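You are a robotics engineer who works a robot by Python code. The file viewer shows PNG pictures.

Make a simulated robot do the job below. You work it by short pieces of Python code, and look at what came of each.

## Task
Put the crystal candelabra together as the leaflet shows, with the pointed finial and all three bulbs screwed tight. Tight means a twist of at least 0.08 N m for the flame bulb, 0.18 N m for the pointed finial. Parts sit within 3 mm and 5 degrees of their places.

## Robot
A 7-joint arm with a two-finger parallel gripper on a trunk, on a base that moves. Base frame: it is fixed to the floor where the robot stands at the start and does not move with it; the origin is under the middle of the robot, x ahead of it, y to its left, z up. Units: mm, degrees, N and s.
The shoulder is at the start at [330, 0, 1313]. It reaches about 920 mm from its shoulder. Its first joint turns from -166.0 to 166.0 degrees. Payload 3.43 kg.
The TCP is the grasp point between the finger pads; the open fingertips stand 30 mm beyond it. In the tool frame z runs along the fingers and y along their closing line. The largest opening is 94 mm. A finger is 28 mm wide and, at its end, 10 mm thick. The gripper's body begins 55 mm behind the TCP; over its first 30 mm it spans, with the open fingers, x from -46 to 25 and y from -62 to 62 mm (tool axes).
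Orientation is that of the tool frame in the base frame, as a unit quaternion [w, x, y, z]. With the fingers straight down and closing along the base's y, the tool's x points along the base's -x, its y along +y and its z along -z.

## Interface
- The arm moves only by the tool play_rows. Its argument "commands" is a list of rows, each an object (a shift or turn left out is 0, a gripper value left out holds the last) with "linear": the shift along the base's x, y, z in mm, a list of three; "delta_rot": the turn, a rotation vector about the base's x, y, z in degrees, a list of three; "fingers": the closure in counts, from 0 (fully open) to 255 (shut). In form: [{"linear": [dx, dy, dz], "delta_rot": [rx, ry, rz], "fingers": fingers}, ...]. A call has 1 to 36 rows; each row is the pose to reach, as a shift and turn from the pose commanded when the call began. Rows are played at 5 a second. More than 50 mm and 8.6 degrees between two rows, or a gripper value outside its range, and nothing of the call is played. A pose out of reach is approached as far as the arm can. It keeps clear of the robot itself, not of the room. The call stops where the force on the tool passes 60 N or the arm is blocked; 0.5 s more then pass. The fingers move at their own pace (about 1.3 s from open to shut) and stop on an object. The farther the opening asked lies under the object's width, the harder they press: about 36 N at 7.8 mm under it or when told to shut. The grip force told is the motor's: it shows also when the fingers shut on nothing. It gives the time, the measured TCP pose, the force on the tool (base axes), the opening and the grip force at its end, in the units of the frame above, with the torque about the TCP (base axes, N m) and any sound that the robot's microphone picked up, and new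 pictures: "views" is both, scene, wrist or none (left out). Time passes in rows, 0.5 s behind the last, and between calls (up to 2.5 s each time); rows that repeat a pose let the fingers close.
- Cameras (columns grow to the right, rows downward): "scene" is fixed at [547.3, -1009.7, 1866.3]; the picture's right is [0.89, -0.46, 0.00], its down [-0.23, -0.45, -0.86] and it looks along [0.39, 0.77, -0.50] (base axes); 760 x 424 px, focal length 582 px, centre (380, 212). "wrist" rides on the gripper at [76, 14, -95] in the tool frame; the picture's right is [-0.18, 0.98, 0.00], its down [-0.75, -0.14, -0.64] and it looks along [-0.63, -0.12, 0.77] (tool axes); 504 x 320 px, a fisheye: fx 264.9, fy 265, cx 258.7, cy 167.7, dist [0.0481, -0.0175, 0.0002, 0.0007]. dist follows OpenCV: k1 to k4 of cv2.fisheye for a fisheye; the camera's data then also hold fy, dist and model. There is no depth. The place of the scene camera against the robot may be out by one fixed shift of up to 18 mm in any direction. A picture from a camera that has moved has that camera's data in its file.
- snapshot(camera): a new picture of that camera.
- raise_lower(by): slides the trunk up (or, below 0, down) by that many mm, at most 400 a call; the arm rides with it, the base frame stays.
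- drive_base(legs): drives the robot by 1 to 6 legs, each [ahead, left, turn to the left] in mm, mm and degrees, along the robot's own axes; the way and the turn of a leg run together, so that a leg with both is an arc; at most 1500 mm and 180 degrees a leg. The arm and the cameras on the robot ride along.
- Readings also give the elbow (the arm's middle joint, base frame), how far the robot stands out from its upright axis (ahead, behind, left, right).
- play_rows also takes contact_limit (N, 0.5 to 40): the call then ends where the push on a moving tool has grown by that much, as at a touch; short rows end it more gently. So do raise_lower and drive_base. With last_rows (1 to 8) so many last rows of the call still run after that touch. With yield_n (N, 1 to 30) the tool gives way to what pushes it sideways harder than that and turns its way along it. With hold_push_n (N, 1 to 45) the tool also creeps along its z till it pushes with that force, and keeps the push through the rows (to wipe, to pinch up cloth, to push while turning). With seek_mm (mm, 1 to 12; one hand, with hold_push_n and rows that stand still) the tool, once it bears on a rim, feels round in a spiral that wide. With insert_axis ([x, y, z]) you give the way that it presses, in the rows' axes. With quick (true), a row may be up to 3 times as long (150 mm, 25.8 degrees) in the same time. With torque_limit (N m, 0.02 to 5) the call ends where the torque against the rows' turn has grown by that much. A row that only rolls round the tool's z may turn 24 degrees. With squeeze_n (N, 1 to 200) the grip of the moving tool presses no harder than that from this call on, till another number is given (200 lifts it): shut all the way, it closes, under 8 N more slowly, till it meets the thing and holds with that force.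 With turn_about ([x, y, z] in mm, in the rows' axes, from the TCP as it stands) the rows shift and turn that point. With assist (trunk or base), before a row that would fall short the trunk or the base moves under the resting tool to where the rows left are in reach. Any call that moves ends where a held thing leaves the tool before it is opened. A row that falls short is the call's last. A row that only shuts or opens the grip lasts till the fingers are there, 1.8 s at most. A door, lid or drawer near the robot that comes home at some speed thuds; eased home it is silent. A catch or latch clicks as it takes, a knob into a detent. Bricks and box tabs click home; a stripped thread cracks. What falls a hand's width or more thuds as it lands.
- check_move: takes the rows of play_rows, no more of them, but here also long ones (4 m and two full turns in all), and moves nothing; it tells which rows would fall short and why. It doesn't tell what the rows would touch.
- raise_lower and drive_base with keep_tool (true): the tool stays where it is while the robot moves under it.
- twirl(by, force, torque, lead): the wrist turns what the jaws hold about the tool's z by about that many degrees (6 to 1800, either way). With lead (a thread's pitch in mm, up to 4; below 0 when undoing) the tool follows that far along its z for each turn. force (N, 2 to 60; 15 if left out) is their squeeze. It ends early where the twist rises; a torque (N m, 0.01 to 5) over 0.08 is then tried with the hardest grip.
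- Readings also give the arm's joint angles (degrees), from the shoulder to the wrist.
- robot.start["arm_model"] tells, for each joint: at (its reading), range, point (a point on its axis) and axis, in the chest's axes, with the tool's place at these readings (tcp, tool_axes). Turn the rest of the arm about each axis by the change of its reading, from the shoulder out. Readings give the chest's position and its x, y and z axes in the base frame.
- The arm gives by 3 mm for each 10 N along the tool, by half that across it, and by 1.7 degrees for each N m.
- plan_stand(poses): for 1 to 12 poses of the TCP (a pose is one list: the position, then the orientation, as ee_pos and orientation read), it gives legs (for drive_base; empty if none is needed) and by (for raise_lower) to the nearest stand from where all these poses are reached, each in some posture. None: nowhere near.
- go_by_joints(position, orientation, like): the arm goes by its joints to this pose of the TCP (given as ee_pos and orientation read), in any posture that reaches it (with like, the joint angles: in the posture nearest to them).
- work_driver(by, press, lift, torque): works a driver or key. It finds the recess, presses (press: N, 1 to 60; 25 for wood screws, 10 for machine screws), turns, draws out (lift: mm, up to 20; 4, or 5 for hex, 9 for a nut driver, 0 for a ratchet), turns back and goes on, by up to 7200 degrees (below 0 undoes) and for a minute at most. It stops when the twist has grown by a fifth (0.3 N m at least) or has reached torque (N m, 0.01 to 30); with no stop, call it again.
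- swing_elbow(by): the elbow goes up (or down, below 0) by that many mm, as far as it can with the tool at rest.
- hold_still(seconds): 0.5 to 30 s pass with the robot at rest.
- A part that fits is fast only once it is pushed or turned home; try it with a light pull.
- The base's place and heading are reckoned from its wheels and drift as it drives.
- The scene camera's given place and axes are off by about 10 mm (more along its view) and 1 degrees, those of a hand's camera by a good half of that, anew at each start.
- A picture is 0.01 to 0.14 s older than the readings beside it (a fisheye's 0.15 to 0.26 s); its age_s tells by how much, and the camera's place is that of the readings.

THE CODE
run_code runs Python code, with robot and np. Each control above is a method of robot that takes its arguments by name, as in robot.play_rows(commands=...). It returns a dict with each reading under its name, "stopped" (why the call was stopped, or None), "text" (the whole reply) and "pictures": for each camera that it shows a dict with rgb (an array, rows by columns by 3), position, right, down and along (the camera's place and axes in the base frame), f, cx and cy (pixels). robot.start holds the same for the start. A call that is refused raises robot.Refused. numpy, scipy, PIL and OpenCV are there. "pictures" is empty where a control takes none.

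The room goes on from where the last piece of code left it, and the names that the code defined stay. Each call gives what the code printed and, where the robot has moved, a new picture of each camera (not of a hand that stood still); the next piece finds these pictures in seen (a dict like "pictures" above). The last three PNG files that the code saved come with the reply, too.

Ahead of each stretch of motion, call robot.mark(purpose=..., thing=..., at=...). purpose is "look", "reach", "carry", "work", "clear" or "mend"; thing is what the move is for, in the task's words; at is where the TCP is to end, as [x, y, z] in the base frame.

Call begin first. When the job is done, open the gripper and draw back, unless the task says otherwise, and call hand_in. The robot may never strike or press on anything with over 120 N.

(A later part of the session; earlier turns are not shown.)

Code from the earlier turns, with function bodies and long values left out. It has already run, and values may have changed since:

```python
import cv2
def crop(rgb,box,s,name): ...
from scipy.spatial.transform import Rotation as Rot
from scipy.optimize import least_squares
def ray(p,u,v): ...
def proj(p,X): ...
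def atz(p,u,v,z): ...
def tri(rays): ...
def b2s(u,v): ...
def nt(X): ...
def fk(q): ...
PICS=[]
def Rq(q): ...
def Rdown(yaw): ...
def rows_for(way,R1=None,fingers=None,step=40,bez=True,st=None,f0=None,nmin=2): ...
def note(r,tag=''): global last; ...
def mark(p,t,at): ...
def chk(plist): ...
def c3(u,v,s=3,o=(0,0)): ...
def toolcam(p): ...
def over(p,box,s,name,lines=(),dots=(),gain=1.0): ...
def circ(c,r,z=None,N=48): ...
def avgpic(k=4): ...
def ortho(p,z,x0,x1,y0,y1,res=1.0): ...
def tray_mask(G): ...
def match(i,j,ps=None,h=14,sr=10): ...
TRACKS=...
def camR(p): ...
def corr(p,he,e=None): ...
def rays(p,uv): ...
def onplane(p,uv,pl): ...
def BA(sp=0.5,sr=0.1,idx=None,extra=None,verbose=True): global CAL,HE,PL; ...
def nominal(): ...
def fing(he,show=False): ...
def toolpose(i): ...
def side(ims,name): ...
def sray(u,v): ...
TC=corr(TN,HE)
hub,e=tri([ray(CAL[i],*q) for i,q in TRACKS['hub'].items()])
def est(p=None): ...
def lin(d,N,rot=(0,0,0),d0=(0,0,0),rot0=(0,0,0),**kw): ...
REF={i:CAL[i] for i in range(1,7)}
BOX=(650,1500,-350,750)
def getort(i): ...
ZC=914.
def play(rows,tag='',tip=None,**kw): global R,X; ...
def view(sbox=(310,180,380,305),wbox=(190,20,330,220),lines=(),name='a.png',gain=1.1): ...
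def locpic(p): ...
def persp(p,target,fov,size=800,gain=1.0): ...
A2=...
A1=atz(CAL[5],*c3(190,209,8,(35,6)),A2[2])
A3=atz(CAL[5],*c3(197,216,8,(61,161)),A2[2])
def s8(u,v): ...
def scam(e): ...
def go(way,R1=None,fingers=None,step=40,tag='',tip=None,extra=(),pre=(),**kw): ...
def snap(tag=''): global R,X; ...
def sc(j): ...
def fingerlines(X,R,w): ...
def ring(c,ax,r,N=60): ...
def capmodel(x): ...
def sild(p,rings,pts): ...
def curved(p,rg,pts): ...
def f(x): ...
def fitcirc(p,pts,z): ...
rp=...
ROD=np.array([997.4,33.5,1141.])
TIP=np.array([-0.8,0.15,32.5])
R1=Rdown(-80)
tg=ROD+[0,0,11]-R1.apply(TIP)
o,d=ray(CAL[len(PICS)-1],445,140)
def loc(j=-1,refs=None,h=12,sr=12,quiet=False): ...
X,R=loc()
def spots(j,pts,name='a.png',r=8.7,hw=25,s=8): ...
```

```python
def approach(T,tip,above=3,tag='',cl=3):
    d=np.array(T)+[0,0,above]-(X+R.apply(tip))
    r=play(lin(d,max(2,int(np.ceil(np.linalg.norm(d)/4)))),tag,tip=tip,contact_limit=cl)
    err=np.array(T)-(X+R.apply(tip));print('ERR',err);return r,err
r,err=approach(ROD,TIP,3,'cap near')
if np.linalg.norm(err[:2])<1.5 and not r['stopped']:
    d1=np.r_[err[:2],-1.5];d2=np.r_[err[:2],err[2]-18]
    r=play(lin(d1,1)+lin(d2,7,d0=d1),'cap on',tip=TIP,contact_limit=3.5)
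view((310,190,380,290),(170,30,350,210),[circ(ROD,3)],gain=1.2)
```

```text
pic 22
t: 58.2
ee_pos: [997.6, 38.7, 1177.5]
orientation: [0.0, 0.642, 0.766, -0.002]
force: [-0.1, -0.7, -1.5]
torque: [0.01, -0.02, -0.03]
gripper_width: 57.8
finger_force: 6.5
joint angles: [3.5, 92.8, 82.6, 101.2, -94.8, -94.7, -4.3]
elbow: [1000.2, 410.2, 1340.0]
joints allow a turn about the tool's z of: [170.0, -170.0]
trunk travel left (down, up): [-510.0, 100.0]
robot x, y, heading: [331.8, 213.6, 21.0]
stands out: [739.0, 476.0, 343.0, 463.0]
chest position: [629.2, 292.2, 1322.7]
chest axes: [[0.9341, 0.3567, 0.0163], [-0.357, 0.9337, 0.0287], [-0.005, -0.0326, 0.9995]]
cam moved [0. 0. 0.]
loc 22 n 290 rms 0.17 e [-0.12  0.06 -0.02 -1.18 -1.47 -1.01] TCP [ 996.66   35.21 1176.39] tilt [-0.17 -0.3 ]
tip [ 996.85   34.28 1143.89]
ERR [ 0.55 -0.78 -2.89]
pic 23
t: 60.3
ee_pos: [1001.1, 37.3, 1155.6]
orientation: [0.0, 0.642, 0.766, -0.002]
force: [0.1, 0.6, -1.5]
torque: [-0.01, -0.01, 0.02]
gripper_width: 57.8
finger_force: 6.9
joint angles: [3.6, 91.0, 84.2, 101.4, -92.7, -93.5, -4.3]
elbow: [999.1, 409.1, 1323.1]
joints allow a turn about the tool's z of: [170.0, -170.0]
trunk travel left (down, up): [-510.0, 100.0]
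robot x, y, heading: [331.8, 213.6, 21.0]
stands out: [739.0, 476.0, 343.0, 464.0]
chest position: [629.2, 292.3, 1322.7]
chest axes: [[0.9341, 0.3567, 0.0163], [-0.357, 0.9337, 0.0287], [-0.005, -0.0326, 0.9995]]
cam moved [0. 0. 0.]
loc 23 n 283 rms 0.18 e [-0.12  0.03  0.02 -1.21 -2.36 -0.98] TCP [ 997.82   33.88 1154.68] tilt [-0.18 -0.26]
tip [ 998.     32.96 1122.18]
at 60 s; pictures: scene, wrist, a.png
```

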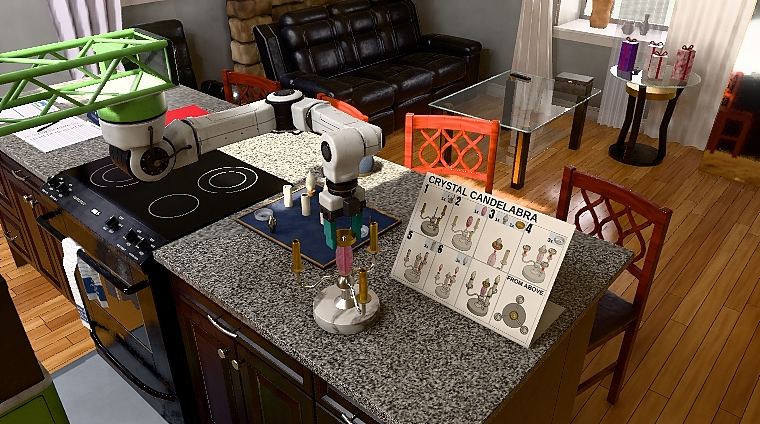

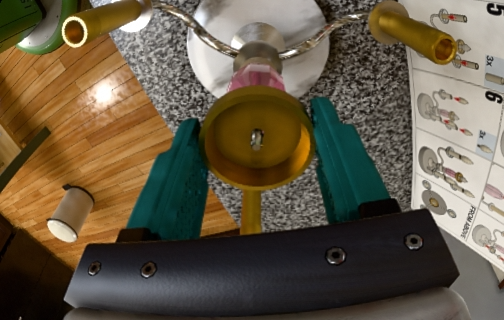

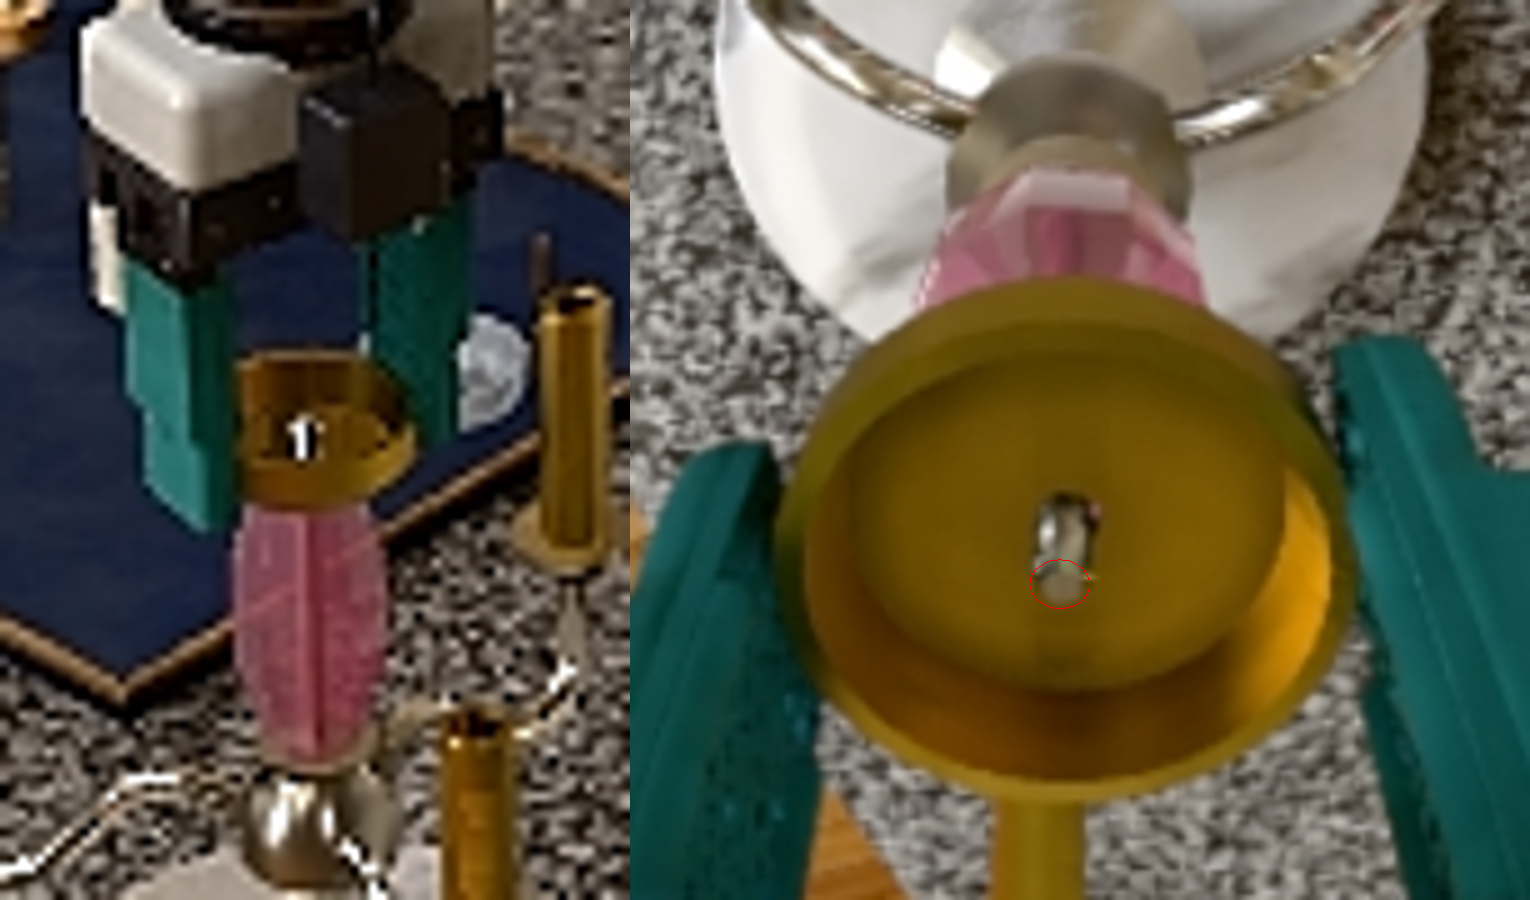

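```python
r=play(lin((-0.3,0.3,-4),2),'cap seat',tip=TIP,contact_limit=2)
mark('clear','brass cap',(997,33,1195))
r=play([{'linear':[0,0,0],'fingers':65}]+lin((0,0,40),2,fingers=65),'cap clear')
FT=np.array([950.95,474.7,980.3])
Ls=[circ(FT,2.5),circ(FT,17,958),circ(FT,17,950),circ(FT,7,935)]
side([over(sc(0),(258,203,286,240),22,None,gain=1.5),over(sc(len(PICS)-1),(258,203,286,240),22,None,Ls,gain=1.5)],'a.png')
side([over(CAL[19],(170,0,275,105),6,None,Ls,gain=1.6),over(CAL[1],(170,62,212,104),15,None,Ls,gain=1.6)],'b.png')
view((310,190,380,290),(170,30,350,210),[circ(ROD,3)],gain=1.2,name='c.png')
```

```text
pic 24
t: 61.3
ee_pos: [998.6, 36.5, 1157.1]
orientation: [0.003, 0.642, 0.767, 0.001]
force: [6.9, 0.0, -2.3]
torque: [0.0, -0.16, -0.03]
gripper_width: 57.8
finger_force: 6.8
joint angles: [3.6, 91.1, 84.0, 101.8, -92.5, -93.6, -4.9]
elbow: [997.7, 408.1, 1324.4]
joints allow a turn about the tool's z of: [170.0, -160.0]
trunk travel left (down, up): [-510.0, 100.0]
robot x, y, heading: [331.9, 213.6, 21.0]
stands out: [739.0, 476.0, 343.0, 464.0]
chest position: [629.6, 292.3, 1322.6]
chest axes: [[0.934, 0.3568, 0.0161], [-0.3571, 0.9336, 0.0288], [-0.0048, -0.0326, 0.9995]]
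stopped in row 2: the force on the tool changed by as much as was asked; the commanded pose now lies on the row's line, as far along as the tool got
cam moved [0. 0. 0.]
loc 24 n 287 rms 0.19 e [-0.16  0.01 -0.05 -1.37 -1.72 -1.37] TCP [ 996.12   33.54 1155.85] tilt [ 0.22 -0.24]
tip [ 996.53   32.65 1123.35]
pic 25
t: 63.3
ee_pos: [995.9, 36.4, 1198.9]
orientation: [0.002, 0.642, 0.767, -0.001]
force: [0.0, 0.6, 0.6]
torque: [0.02, 0.02, 0.01]
gripper_width: 69.7
finger_force: 0.0
joint angles: [3.9, 93.6, 79.9, 100.8, -96.0, -97.1, -4.8]
elbow: [999.9, 408.0, 1342.4]
joints allow a turn about the tool's z of: [170.0, -170.0]
trunk travel left (down, up): [-510.0, 100.0]
robot x, y, heading: [331.8, 213.6, 21.0]
stands out: [739.0, 476.0, 343.0, 466.0]
chest position: [629.2, 292.3, 1322.7]
chest axes: [[0.9341, 0.3567, 0.0163], [-0.357, 0.9337, 0.0287], [-0.005, -0.0326, 0.9995]]
cam moved [0. 0. 0.]
loc 25 n 567 rms 0.19 e [-0.05  0.07 -0.06  0.17 -2.3  -1.37] TCP [ 994.15   33.12 1198.45] tilt [-0.04 -0.45]
at 63 s; pictures: scene, wrist, a.png, b.png, c.png
```

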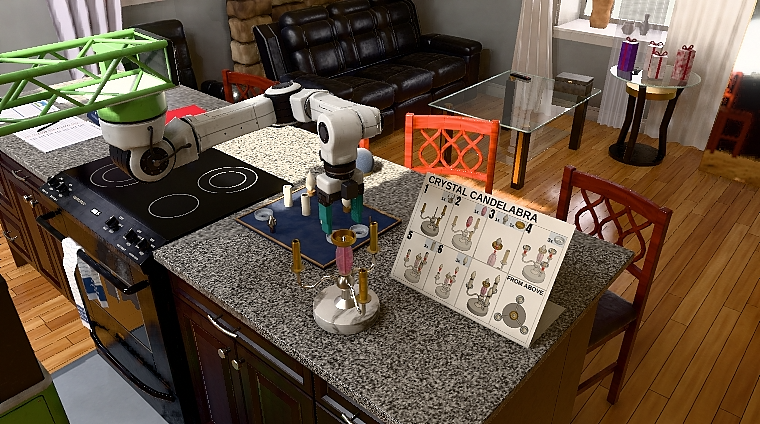

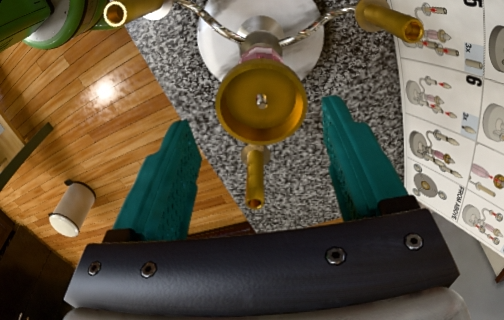

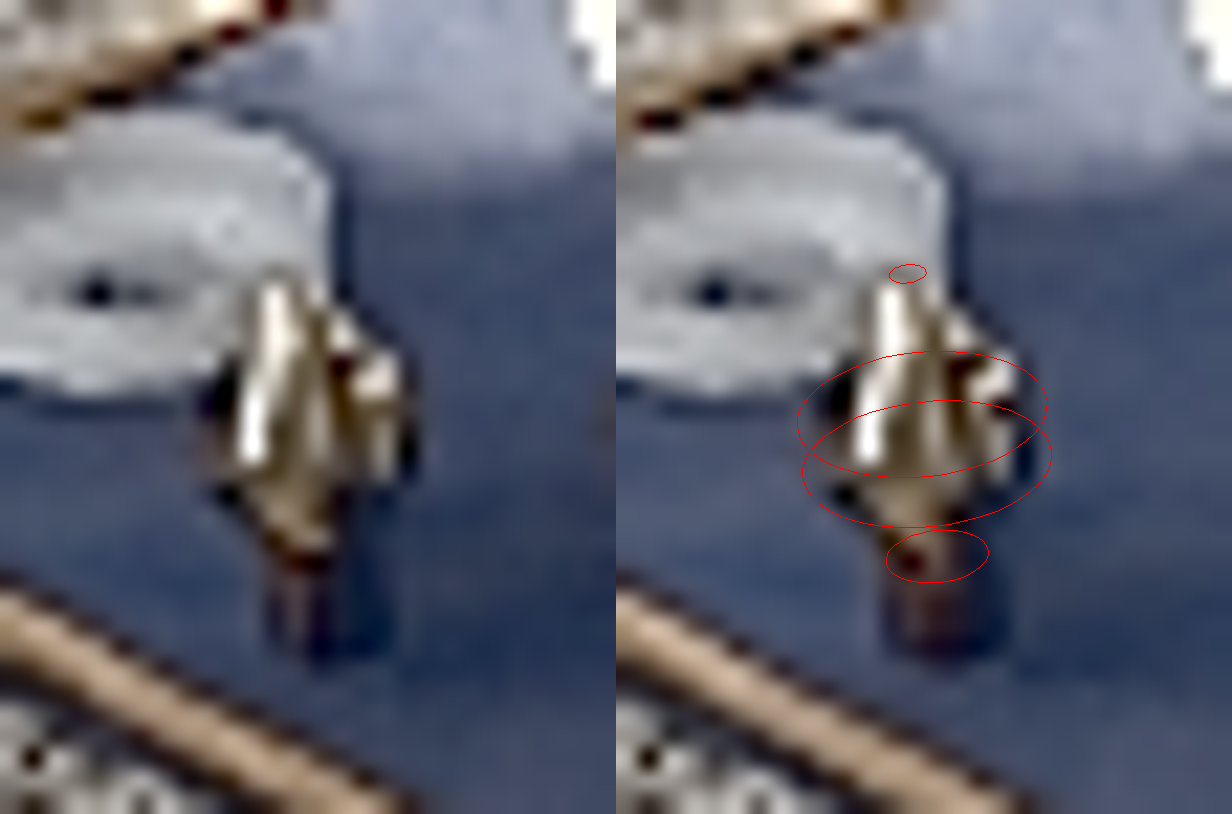

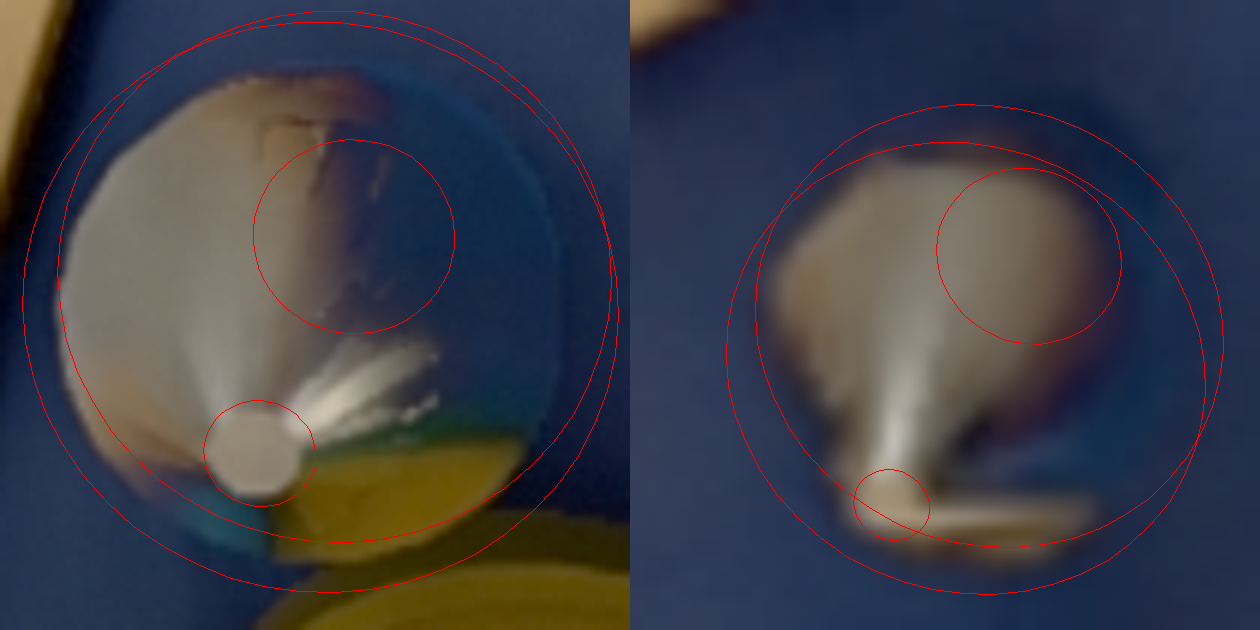

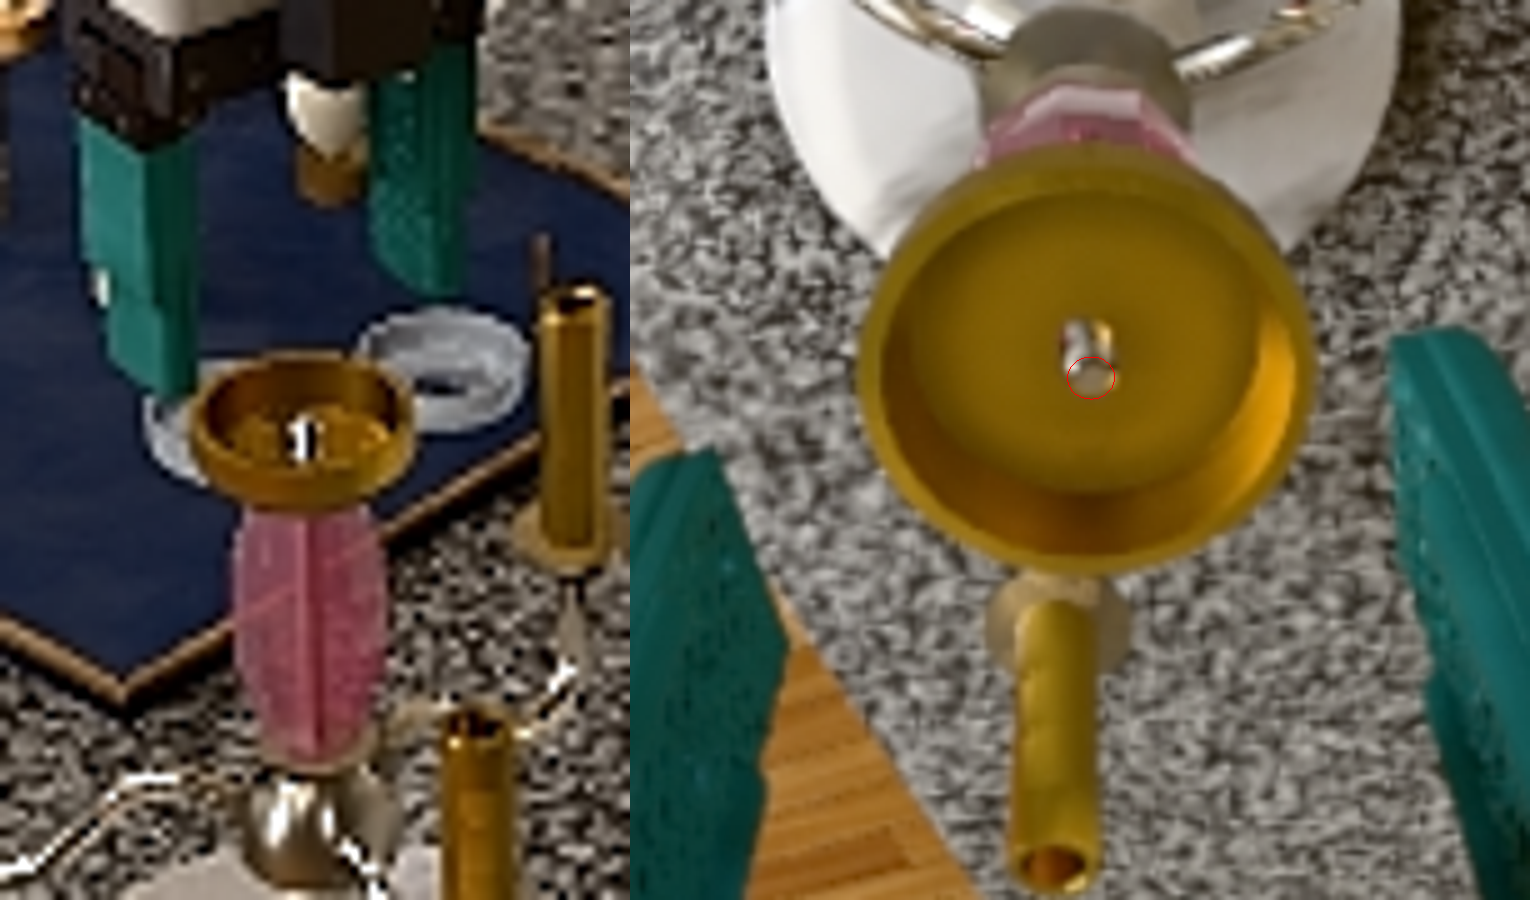

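```python
REF[25]=CAL[25];REF[20]=CAL[20]
tg=np.array([950.9,474.7,969.5])
mark('reach','pointed finial',tg)
r=go([(995,170,1215),(970,440,1140),tg+[0,0,75],tg+[0,0,14]],Rdown(-20),fingers=90,step=40,tag='finial around')
Ls=[circ(FT,2.2),circ(FT,14.5,962),circ(FT,14.5,949),circ(FT,8.5,920.5)]
view((240,160,310,245),(170,40,350,220),Ls,gain=1.5)
```

```text
pic 26
t: 67.8
ee_pos: [952.6, 476.5, 984.5]
orientation: [0.003, 0.175, 0.985, 0.002]
force: [0.1, 0.1, -0.4]
torque: [0.05, -0.04, 0.01]
gripper_width: 59.8
finger_force: 0.1
joint angles: [-68.3, 72.9, 100.4, 114.0, -71.5, -87.0, -6.4]
elbow: [678.9, 686.3, 1198.9]
joints allow a turn about the tool's z of: [100.0, -170.0]
trunk travel left (down, up): [-510.0, 100.0]
robot x, y, heading: [331.8, 213.6, 21.0]
stands out: [770.0, 476.0, 357.0, 324.0]
chest position: [628.0, 292.7, 1321.3]
chest axes: [[0.9341, 0.3567, 0.0164], [-0.357, 0.9337, 0.0285], [-0.0051, -0.0325, 0.9995]]
cam moved [0. 0. 0.]
loc 26 n 227 rms 0.06 e [ 0.01 -0.06  0.16 -1.33  2.01 -1.94] TCP [951.24 478.52 983.93] tilt [0.41 0.29]
target err [0.34 3.82 0.43]
at 68 s; pictures: scene, wrist, a.png
```

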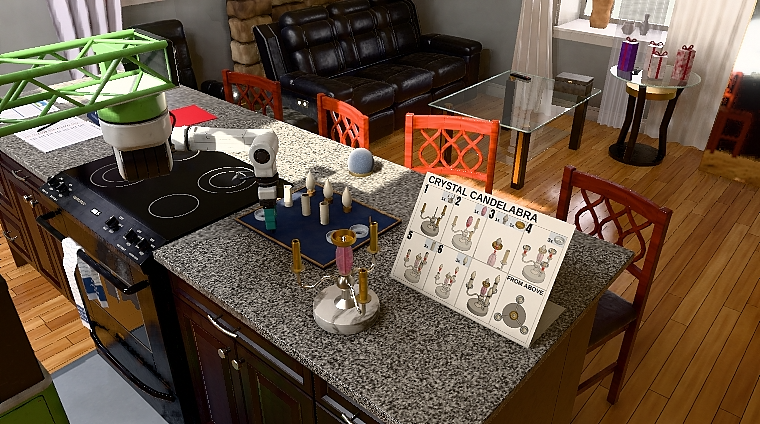

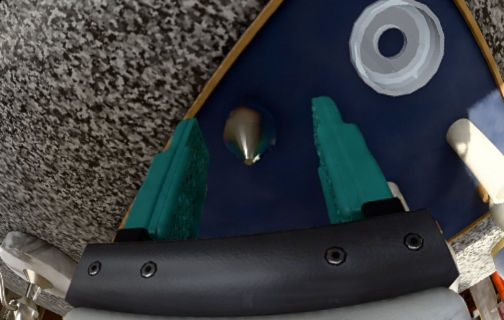

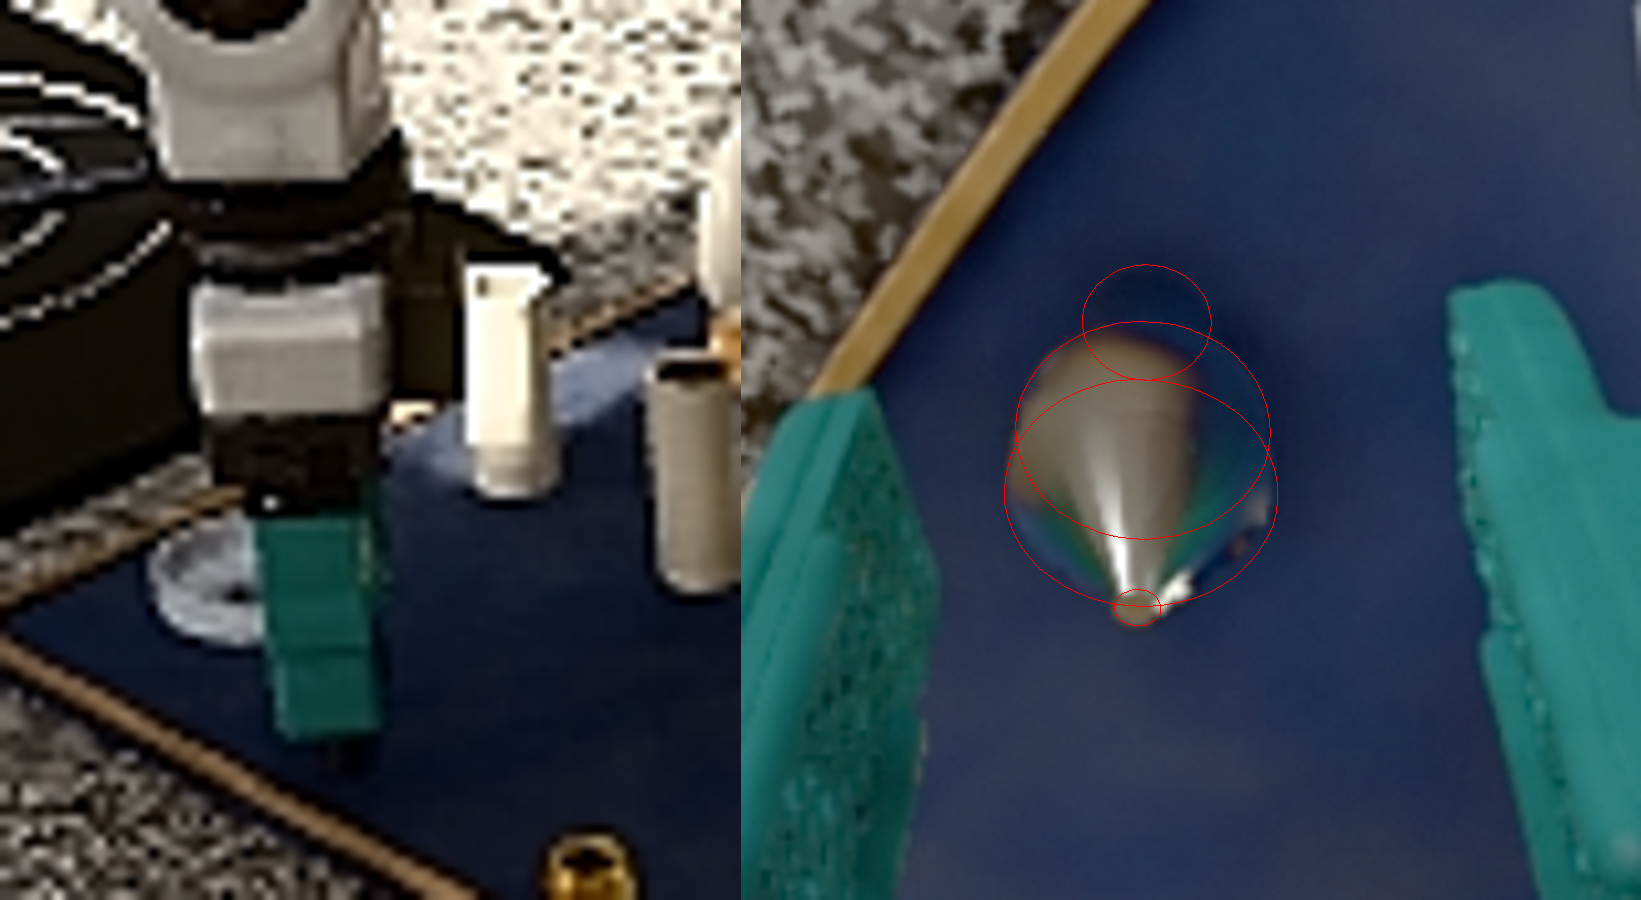

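```python
def tiltfix(g=0.8):
    t=np.degrees(R.apply([0,0,1])[:2]);return np.array([-t[1],t[0],0])*g
def approach(T,tip,above=3,tag='',g=0.8,fingers=None,step=4,**kw):
    ro=tiltfix(g);R2=Rot.from_rotvec(np.radians(ro))*R
    d=np.array(T)+[0,0,above]-(X+R2.apply(tip))
    fk_={} if fingers is None else {'fingers':int(fingers)}
    r=play(lin(d,max(2,int(np.ceil(np.linalg.norm(d)/step))),ro,**fk_),tag,tip=tip,**kw)
    err=np.array(T)-(X+R.apply(tip));print('ERR',err,'in tool',R.inv().apply(err));return r,err
r,err=approach([950.9,474.7,956],(0,0,13.5),2,'finial near',fingers=140,step=6)
if np.linalg.norm(err[:2])<2.5:
    rows=lin(err*[0.8,0.8,1],1,fingers=140);rows+=[dict(rows[-1],fingers=190)]
    r=play(rows,'finial grip',tip=(0,0,13.5),squeeze_n=15)
view((240,160,310,245),(170,40,350,220),Ls,gain=1.5)
```

```text
pic 27
t: 69.3
ee_pos: [951.1, 472.7, 970.3]
orientation: [-0.001, 0.175, 0.985, -0.001]
force: [0.4, -0.3, 0.7]
torque: [-0.03, -0.03, -0.01]
gripper_width: 44.8
finger_force: 0.1
joint angles: [-68.0, 71.7, 101.8, 113.0, -70.5, -86.3, -6.4]
elbow: [673.6, 685.7, 1190.5]
joints allow a turn about the tool's z of: [110.0, -170.0]
trunk travel left (down, up): [-510.0, 100.0]
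robot x, y, heading: [331.8, 213.6, 21.0]
stands out: [771.0, 476.0, 354.0, 324.0]
chest position: [628.1, 292.8, 1321.3]
chest axes: [[0.9341, 0.3567, 0.0163], [-0.3571, 0.9336, 0.0285], [-0.0051, -0.0325, 0.9995]]
cam moved [0. 0. 0.]
loc 27 n 184 rms 0.05 e [ 0.24 -0.18  0.05 -1.15  0.01 -1.49] TCP [951.12 472.8  969.9 ] tilt [0.02 0.19]
tip [951.12 472.85 956.4 ]
ERR [-0.22  1.85 -0.4 ] in tool [0.84 1.66 0.41]
pic 28
t: 70.7
ee_pos: [951.7, 473.7, 972.0]
orientation: [-0.001, 0.173, 0.985, 0.002]
force: [-0.2, 0.1, 1.3]
torque: [-0.03, -0.02, 0.01]
gripper_width: 27.1
finger_force: 13.2
joint angles: [-67.9, 71.7, 101.7, 112.9, -70.3, -86.5, -6.5]
elbow: [679.5, 687.5, 1191.9]
joints allow a turn about the tool's z of: [110.0, -170.0]
trunk travel left (down, up): [-510.0, 100.0]
robot x, y, heading: [331.8, 213.6, 21.0]
stands out: [772.0, 476.0, 354.0, 324.0]
chest position: [628.1, 292.7, 1321.4]
chest axes: [[0.9341, 0.3567, 0.0164], [-0.357, 0.9337, 0.0286], [-0.0051, -0.0325, 0.9995]]
cam moved [0. 0. 0.]
loc 28 n 185 rms 0.05 e [ 0.34 -0.03  0.16 -1.41  1.1  -1.39] TCP [951.15 474.35 969.7 ] tilt [-0.23  0.35]
tip [951.1  474.44 956.2 ]
at 71 s; pictures: scene, wrist, a.png
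```

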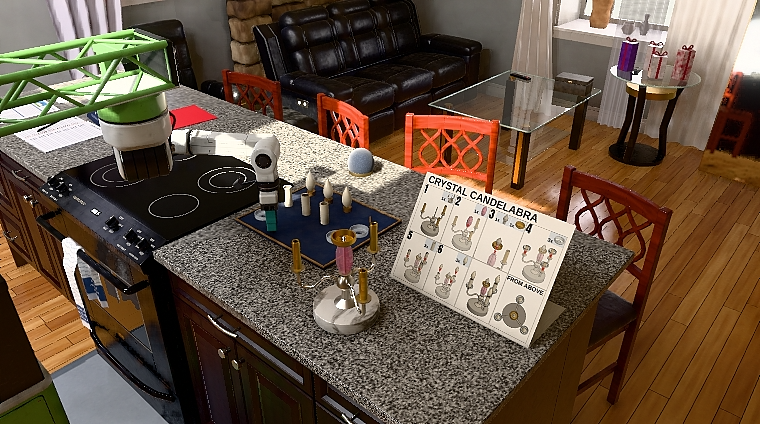

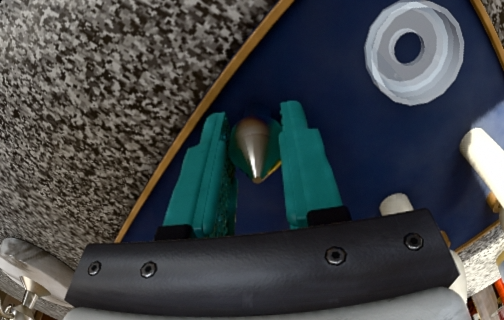

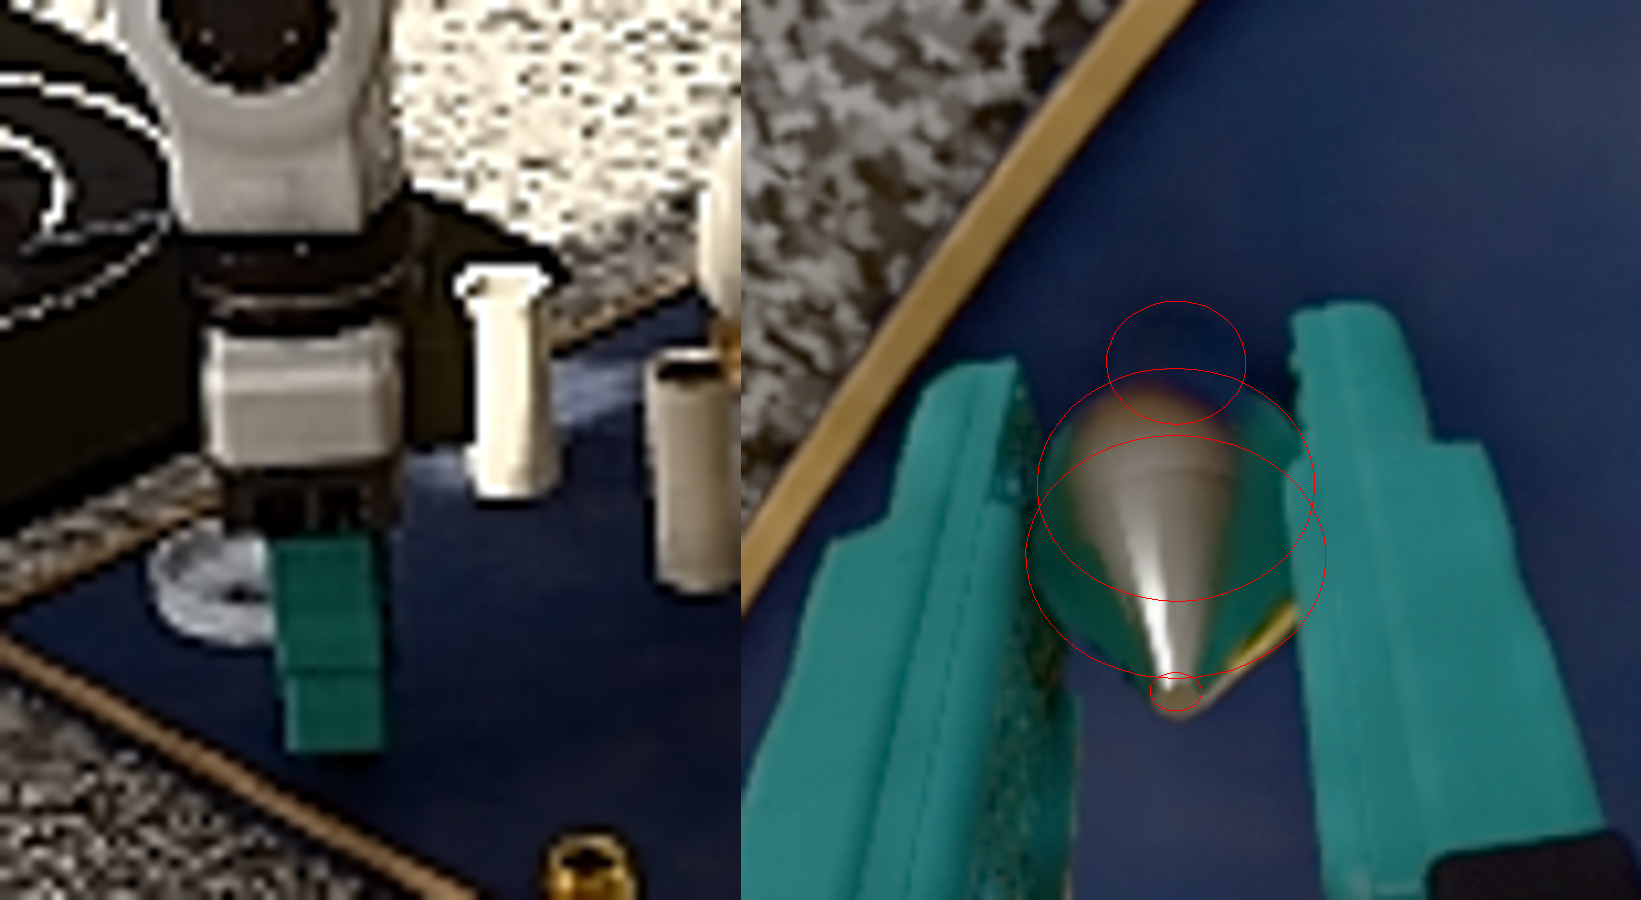

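```python
print(atz(TC,*c3(1178-741,699,5,(170,40)),-10.8),R.inv().apply(np.array([950.9,474.7,920.5])-X))
TIP=np.array([-0.3,0.1,49.2])
R1=Rdown(20);tg=ROD+[0,0,11]-R1.apply(TIP)
mark('carry','pointed finial',ROD+[0,0,45])
r=go([X+[0,0,130],(985,300,1225),tg+[0,0,35],tg],R1,step=36,tag='finial above',tip=TIP)
view((310,180,380,280),(170,40,350,220),[circ(ROD,3),circ(ROD,30)],gain=1.2)
```

```text
[ -0.27   0.36 -10.8 ] [ 0.07  0.02 49.21]
pic 29
t: 76.1
ee_pos: [998.0, 32.6, 1201.8]
orientation: [0.002, -0.17, 0.985, -0.003]
force: [-0.6, -0.4, -1.1]
torque: [-0.02, -0.01, 0.04]
gripper_width: 27.1
finger_force: 13.9
joint angles: [3.4, 100.2, 85.6, 100.2, -101.1, -90.3, -102.9]
elbow: [990.7, 409.5, 1386.2]
joints allow a turn about the tool's z of: [270.0, -70.0]
trunk travel left (down, up): [-510.0, 100.0]
robot x, y, heading: [331.8, 213.6, 21.0]
stands out: [738.0, 476.0, 343.0, 463.0]
chest position: [628.4, 291.5, 1322.3]
chest axes: [[0.9341, 0.3567, 0.0163], [-0.357, 0.9337, 0.0286], [-0.005, -0.0326, 0.9995]]
cam moved [0. 0. 0.]
loc 29 n 1246 rms 0.28 e [-0.12 -0.15  0.02 -3.15 -1.86 -0.75] TCP [ 995.39   29.71 1202.19] tilt [ 0.48 -0.52]
tip [ 996.06   29.46 1153.  ]
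target err [-1.76 -3.59  0.99]
at 76 s; pictures: scene, wrist, a.png
```

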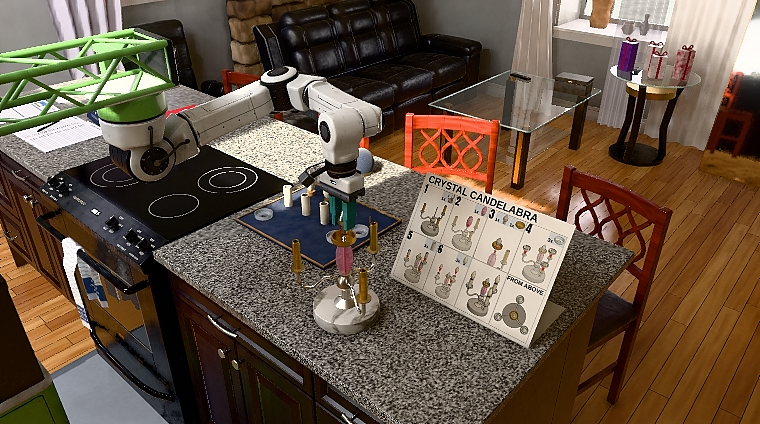

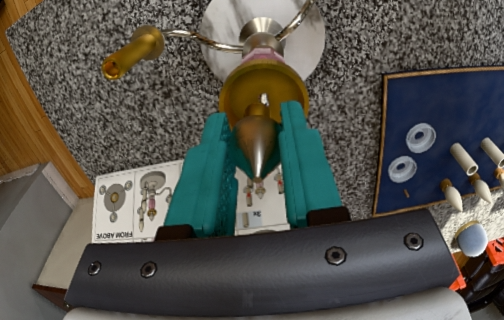

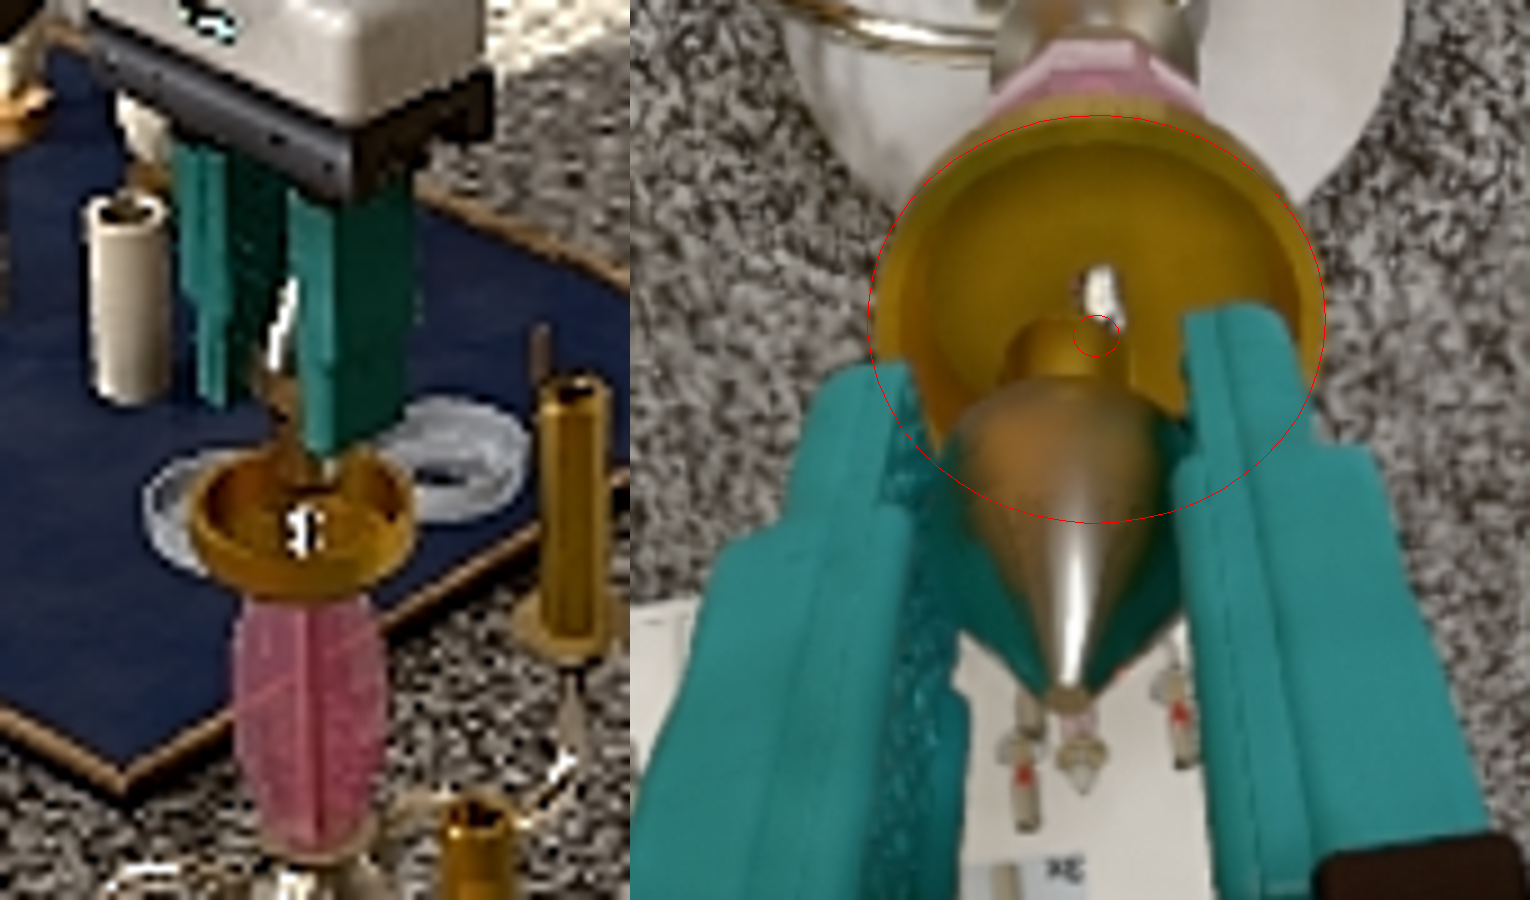

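```python
import time;t0=time.time()
KEY=[1,2,3,5,6,11,12,20,23,25,26,29]
MATCH={}
old=dict(CAL)
import io,contextlib
with contextlib.redirect_stdout(io.StringIO()):
    for a_,i in enumerate(KEY):
        for j in KEY[a_+1:]: match(i,j,ps=old,sr=7)
for k in list(MATCH):
    m=MATCH[k];m=m[np.linalg.norm(m[:,6:],axis=1)<1.5]
    if len(m)<4: del MATCH[k]
    else: MATCH[k]=m
print(len(MATCH),sum(len(m) for m in MATCH.values()),time.time()-t0)
TRACKS['A2']={6:c3(215,226,8,(353,81)),11:c3(207,243,8,(436,202))}
TRACKS['FT']={1:c3(890-630,503,15,(170,62)),26:c3(1137-741,609,5,(170,40))}
HE0,PL0,TC0=HE,PL,TC
TN=nominal();BA(extra=fing,sp=1.8,sr=0.12);TC=corr(TN,HE);print(TN['position'],TC['position'],TC0['position'],time.time()-t0)
for k,o in TRACKS.items():
    print(k,*tri([ray(CAL[i],*q) for i,q in o.items()]))
for i in (6,25,29):
    X,R=toolpose(i);print(i,X,np.degrees(R.apply([0,0,1])[:2]))
```

```text
46 2624 12.238543272018433
he [ 0.04  0.27 -0.12  0.57  0.83  2.15] sd [0.07 0.1  0.1  0.28 0.33 1.48] plane [916.46  -0.35  -0.91] [1.7  1.16 1.1 ] rms 0.119 cost 392.7
1 [-0.    0.02 -0.12  2.07 -1.08  1.23]
2 [ 0.03  0.09  0.04 -1.71 -2.41  3.13]
3 [-0.16  0.27  0.06 -0.31 -1.24  3.11]
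5 [ 0.01 -0.11 -0.01  0.7   1.32 -0.08]
6 [ 0.08  0.    0.04  1.13  3.53 -1.18]
11 [ 0.06  0.08 -0.08 -0.45  0.05 -1.05]
12 [-0.01 -0.11  0.08 -2.37  0.14 -1.03]
20 [-0.04 -0.09 -0.02  1.06 -0.97 -1.32]
23 [-0.08  0.01 -0.   -0.53  0.16 -0.5 ]
25 [ 0.01  0.02 -0.08  0.72  0.08 -1.33]
26 [-0.05  0.01  0.11  0.25  0.88  0.78]
29 [-0.01 -0.07  0.03 -0.75  0.11 -0.48]
[ 76.26  14.32 -94.48] [ 74.18  14.51 -93.37] [ 75.22  14.72 -94.72] 35.61257839202881
s3 [1113.62  454.16  992.83] [0.26259880144238096, 0.26259880144258113]
s2 [1082.92  533.17  991.8 ] [0.03316582388779855, 0.03316582388766495]
s1 [1050.91  611.81  992.63] [0.2016677349231269, 0.20166773492343987]
b3 [1206.68  491.1  1012.35] [0.06474805304093598, 0.06474805304115516]
hub [ 998.66   36.36 1039.83] [0.08803382601973268, 0.08803382601956859]
A2 [1101.06   88.22 1120.06] [0.1278583488803406, 0.12785834888033334]
FT [952.05 474.11 983.23] [0.03400236084452514, 0.03400236084445534]
6 [ 998.45   35.98 1231.74] [0.06 0.54]
25 [ 995.2    35.91 1198.35] [ 0.04 -0.41]
29 [ 997.27   32.26 1202.31] [ 0.41 -0.36]
at 76 s; pictures: none, as the robot has not moved
```

```python
REF={i:CAL[i] for i in [1,2,3,5,6,11,20,25,26,29]};ORT={};ZC=916.5
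for j in (4,8,10,21,27,28): loc(j)
def T3(obs,name=''):
    Xp,e=tri([ray(CAL[i],*q) for i,q in obs.items()]);print(name,Xp,np.round(e,2));return Xp
hub=T3(TRACKS['hub'],'hub')
ROD=T3({12:c3(1158-800,620,8,(220,30)),25:c3(1093-630,377,5,(170,30)),23:c3(1062-630,584,5,(170,30))},'rod')
A2=T3({6:c3(215,226,8,(353,81)),8:c3(209,232,8,(370,101)),10:c3(211,239,8,(399,140)),11:c3(207,243,8,(436,202)),21:c3(201,198,8,(393,8))},'A2')
A1=T3({5:c3(190,209,8,(35,6)),21:c3(211,198,8,(77,-8))},'A1')
A3=T3({5:c3(197,216,8,(61,161)),21:c3(210,202,8,(226,187))},'A3')
print((A1+A2+A3)/3,[np.linalg.norm((a-hub)[:2]) for a in (A1,A2,A3)])
FT=T3(TRACKS['FT'],'FT')
X28,R28=toolpose(28);print('FT in tool',R28.inv().apply(FT-X28),R28.inv().apply(FT-[0,0,60]-X28))
X,R=toolpose(29)
spots(29,[A3]);
Ls=[circ(ROD,3),circ(ROD,30),circ(ROD,3,1129)]
side([over(CAL[29],(215,55,315,145),8,None,Ls,gain=1.2),over(dict(TC,rgb=PICS[29]['rgb']),(215,95,305,190),8,None,[circ((0,0,48),7.5),circ((0,0,-12),2),circ((0,0,18),14),circ((0,0,8),14)],gain=1.4)],'b.png')
```

```text
loc 4 n 364 rms 0.10 e [ 0.2   0.14  0.03 -0.82 -1.54  1.94] TCP [1241.27  392.6   977.11] tilt [0.09 0.35]
loc 8 n 1730 rms 0.13 e [-0.03 -0.02  0.04  0.56 -1.87 -0.73] TCP [ 998.56   36.23 1196.12] tilt [-0.03 -0.05]
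loc 10 n 1602 rms 0.13 e [-0.08 -0.01  0.04 -0.65  0.49  0.33] TCP [ 998.2    35.71 1144.43] tilt [ 0.7  -0.26]
loc 21 n 490 rms 0.17 e [-0.02  0.03 -0.12 -1.29 -2.31 -0.78] TCP [ 998.14   34.98 1186.99] tilt [-0.09 -0.26]
loc 27 n 361 rms 0.05 e [ 0.19 -0.12  0.01  0.38 -1.06  1.37] TCP [952.47 472.15 972.67] tilt [-0.    0.16]
loc 28 n 360 rms 0.05 e [0.29 0.04 0.13 0.12 0.02 1.51] TCP [952.5 473.7 972.5] tilt [-0.26  0.34]
hub [ 998.66   36.36 1039.83] [0.09 0.09]
rod [ 998.69   36.51 1141.11] [0.16 0.05 0.12]
A2 [1100.81   88.1  1120.12] [0.3  0.2  0.11 0.04 0.1 ]
A1 [ 903.28   99.06 1120.4 ] [0.24 0.24]
A3 [ 992.5   -72.76 1124.01] [0.02 0.02]
[ 998.86   38.13 1121.51] [np.float64(114.13922016908147), np.float64(114.51089030471529), np.float64(109.29197149716084)]
FT [952.05 474.11 983.23] [0.03 0.03]
FT in tool [  0.63   0.28 -10.72] [ 0.26  0.04 49.28]
spot 90 46
at 76 s; pictures: a.png, b.png
```

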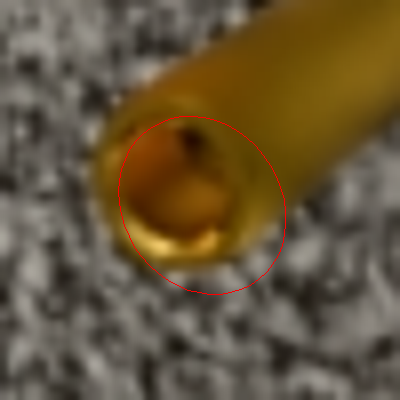

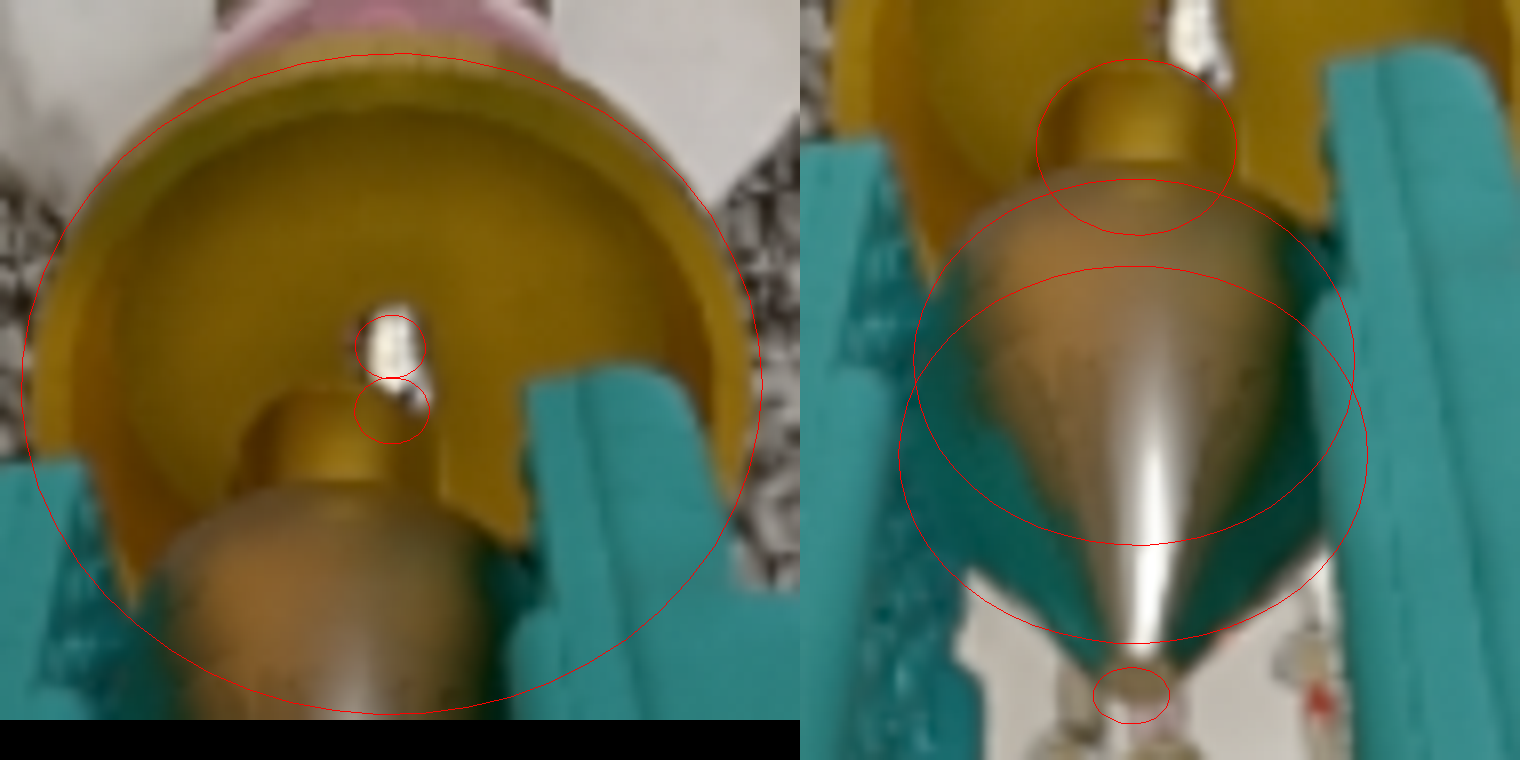

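```python
A3=T3({5:c3(197,216,8,(61,161)),21:c3(210,202,8,(226,187)),29:c3(171,181,8,(90,46))},'A3');print((A1+A2+A3)/3)
TIP=np.array([0.1,0.15,48.5])
r,err=approach(ROD,TIP,3,'finial near')
if np.linalg.norm(err[:2])<1.8:
    d1=np.r_[err[:2]*0.8,-1.5];d2=np.r_[err[:2]*0.8,err[2]-2.5]
    r=play(lin(d1,1)+lin(d2,3,d0=d1),'finial on',tip=TIP)
view((310,180,380,280),(170,40,350,220),[circ(ROD,3),circ(ROD,30)],gain=1.2)
```

```text
A3 [ 991.99  -78.1  1119.83] [0.38 0.42 0.2 ]
[ 998.69   36.35 1120.12]
pic 30
t: 77.2
ee_pos: [999.6, 38.8, 1190.6]
orientation: [0.0, -0.17, 0.985, 0.0]
force: [0.1, -0.6, -0.5]
torque: [0.0, 0.04, 0.02]
gripper_width: 27.1
finger_force: 13.5
joint angles: [2.8, 99.3, 86.3, 100.7, -100.3, -90.0, -102.7]
elbow: [993.5, 414.9, 1376.9]
joints allow a turn about the tool's z of: [270.0, -70.0]
trunk travel left (down, up): [-510.0, 100.0]
robot x, y, heading: [331.8, 213.6, 21.0]
stands out: [739.0, 476.0, 343.0, 460.0]
chest position: [628.4, 291.4, 1322.3]
chest axes: [[0.9341, 0.3567, 0.0163], [-0.357, 0.9337, 0.0287], [-0.005, -0.0326, 0.9995]]
cam moved [0. 0. 0.]
loc 30 n 1681 rms 0.13 e [-0.08 -0.08 -0.03 -1.33  0.87 -1.26] TCP [ 999.03   38.52 1191.41] tilt [ 0.13 -0.09]
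tip [ 999.     38.55 1142.91]
ERR [-0.3  -2.04 -1.8 ] in tool [ 0.97 -1.82  1.8 ]
at 77 s; pictures: scene, wrist, a.png
```

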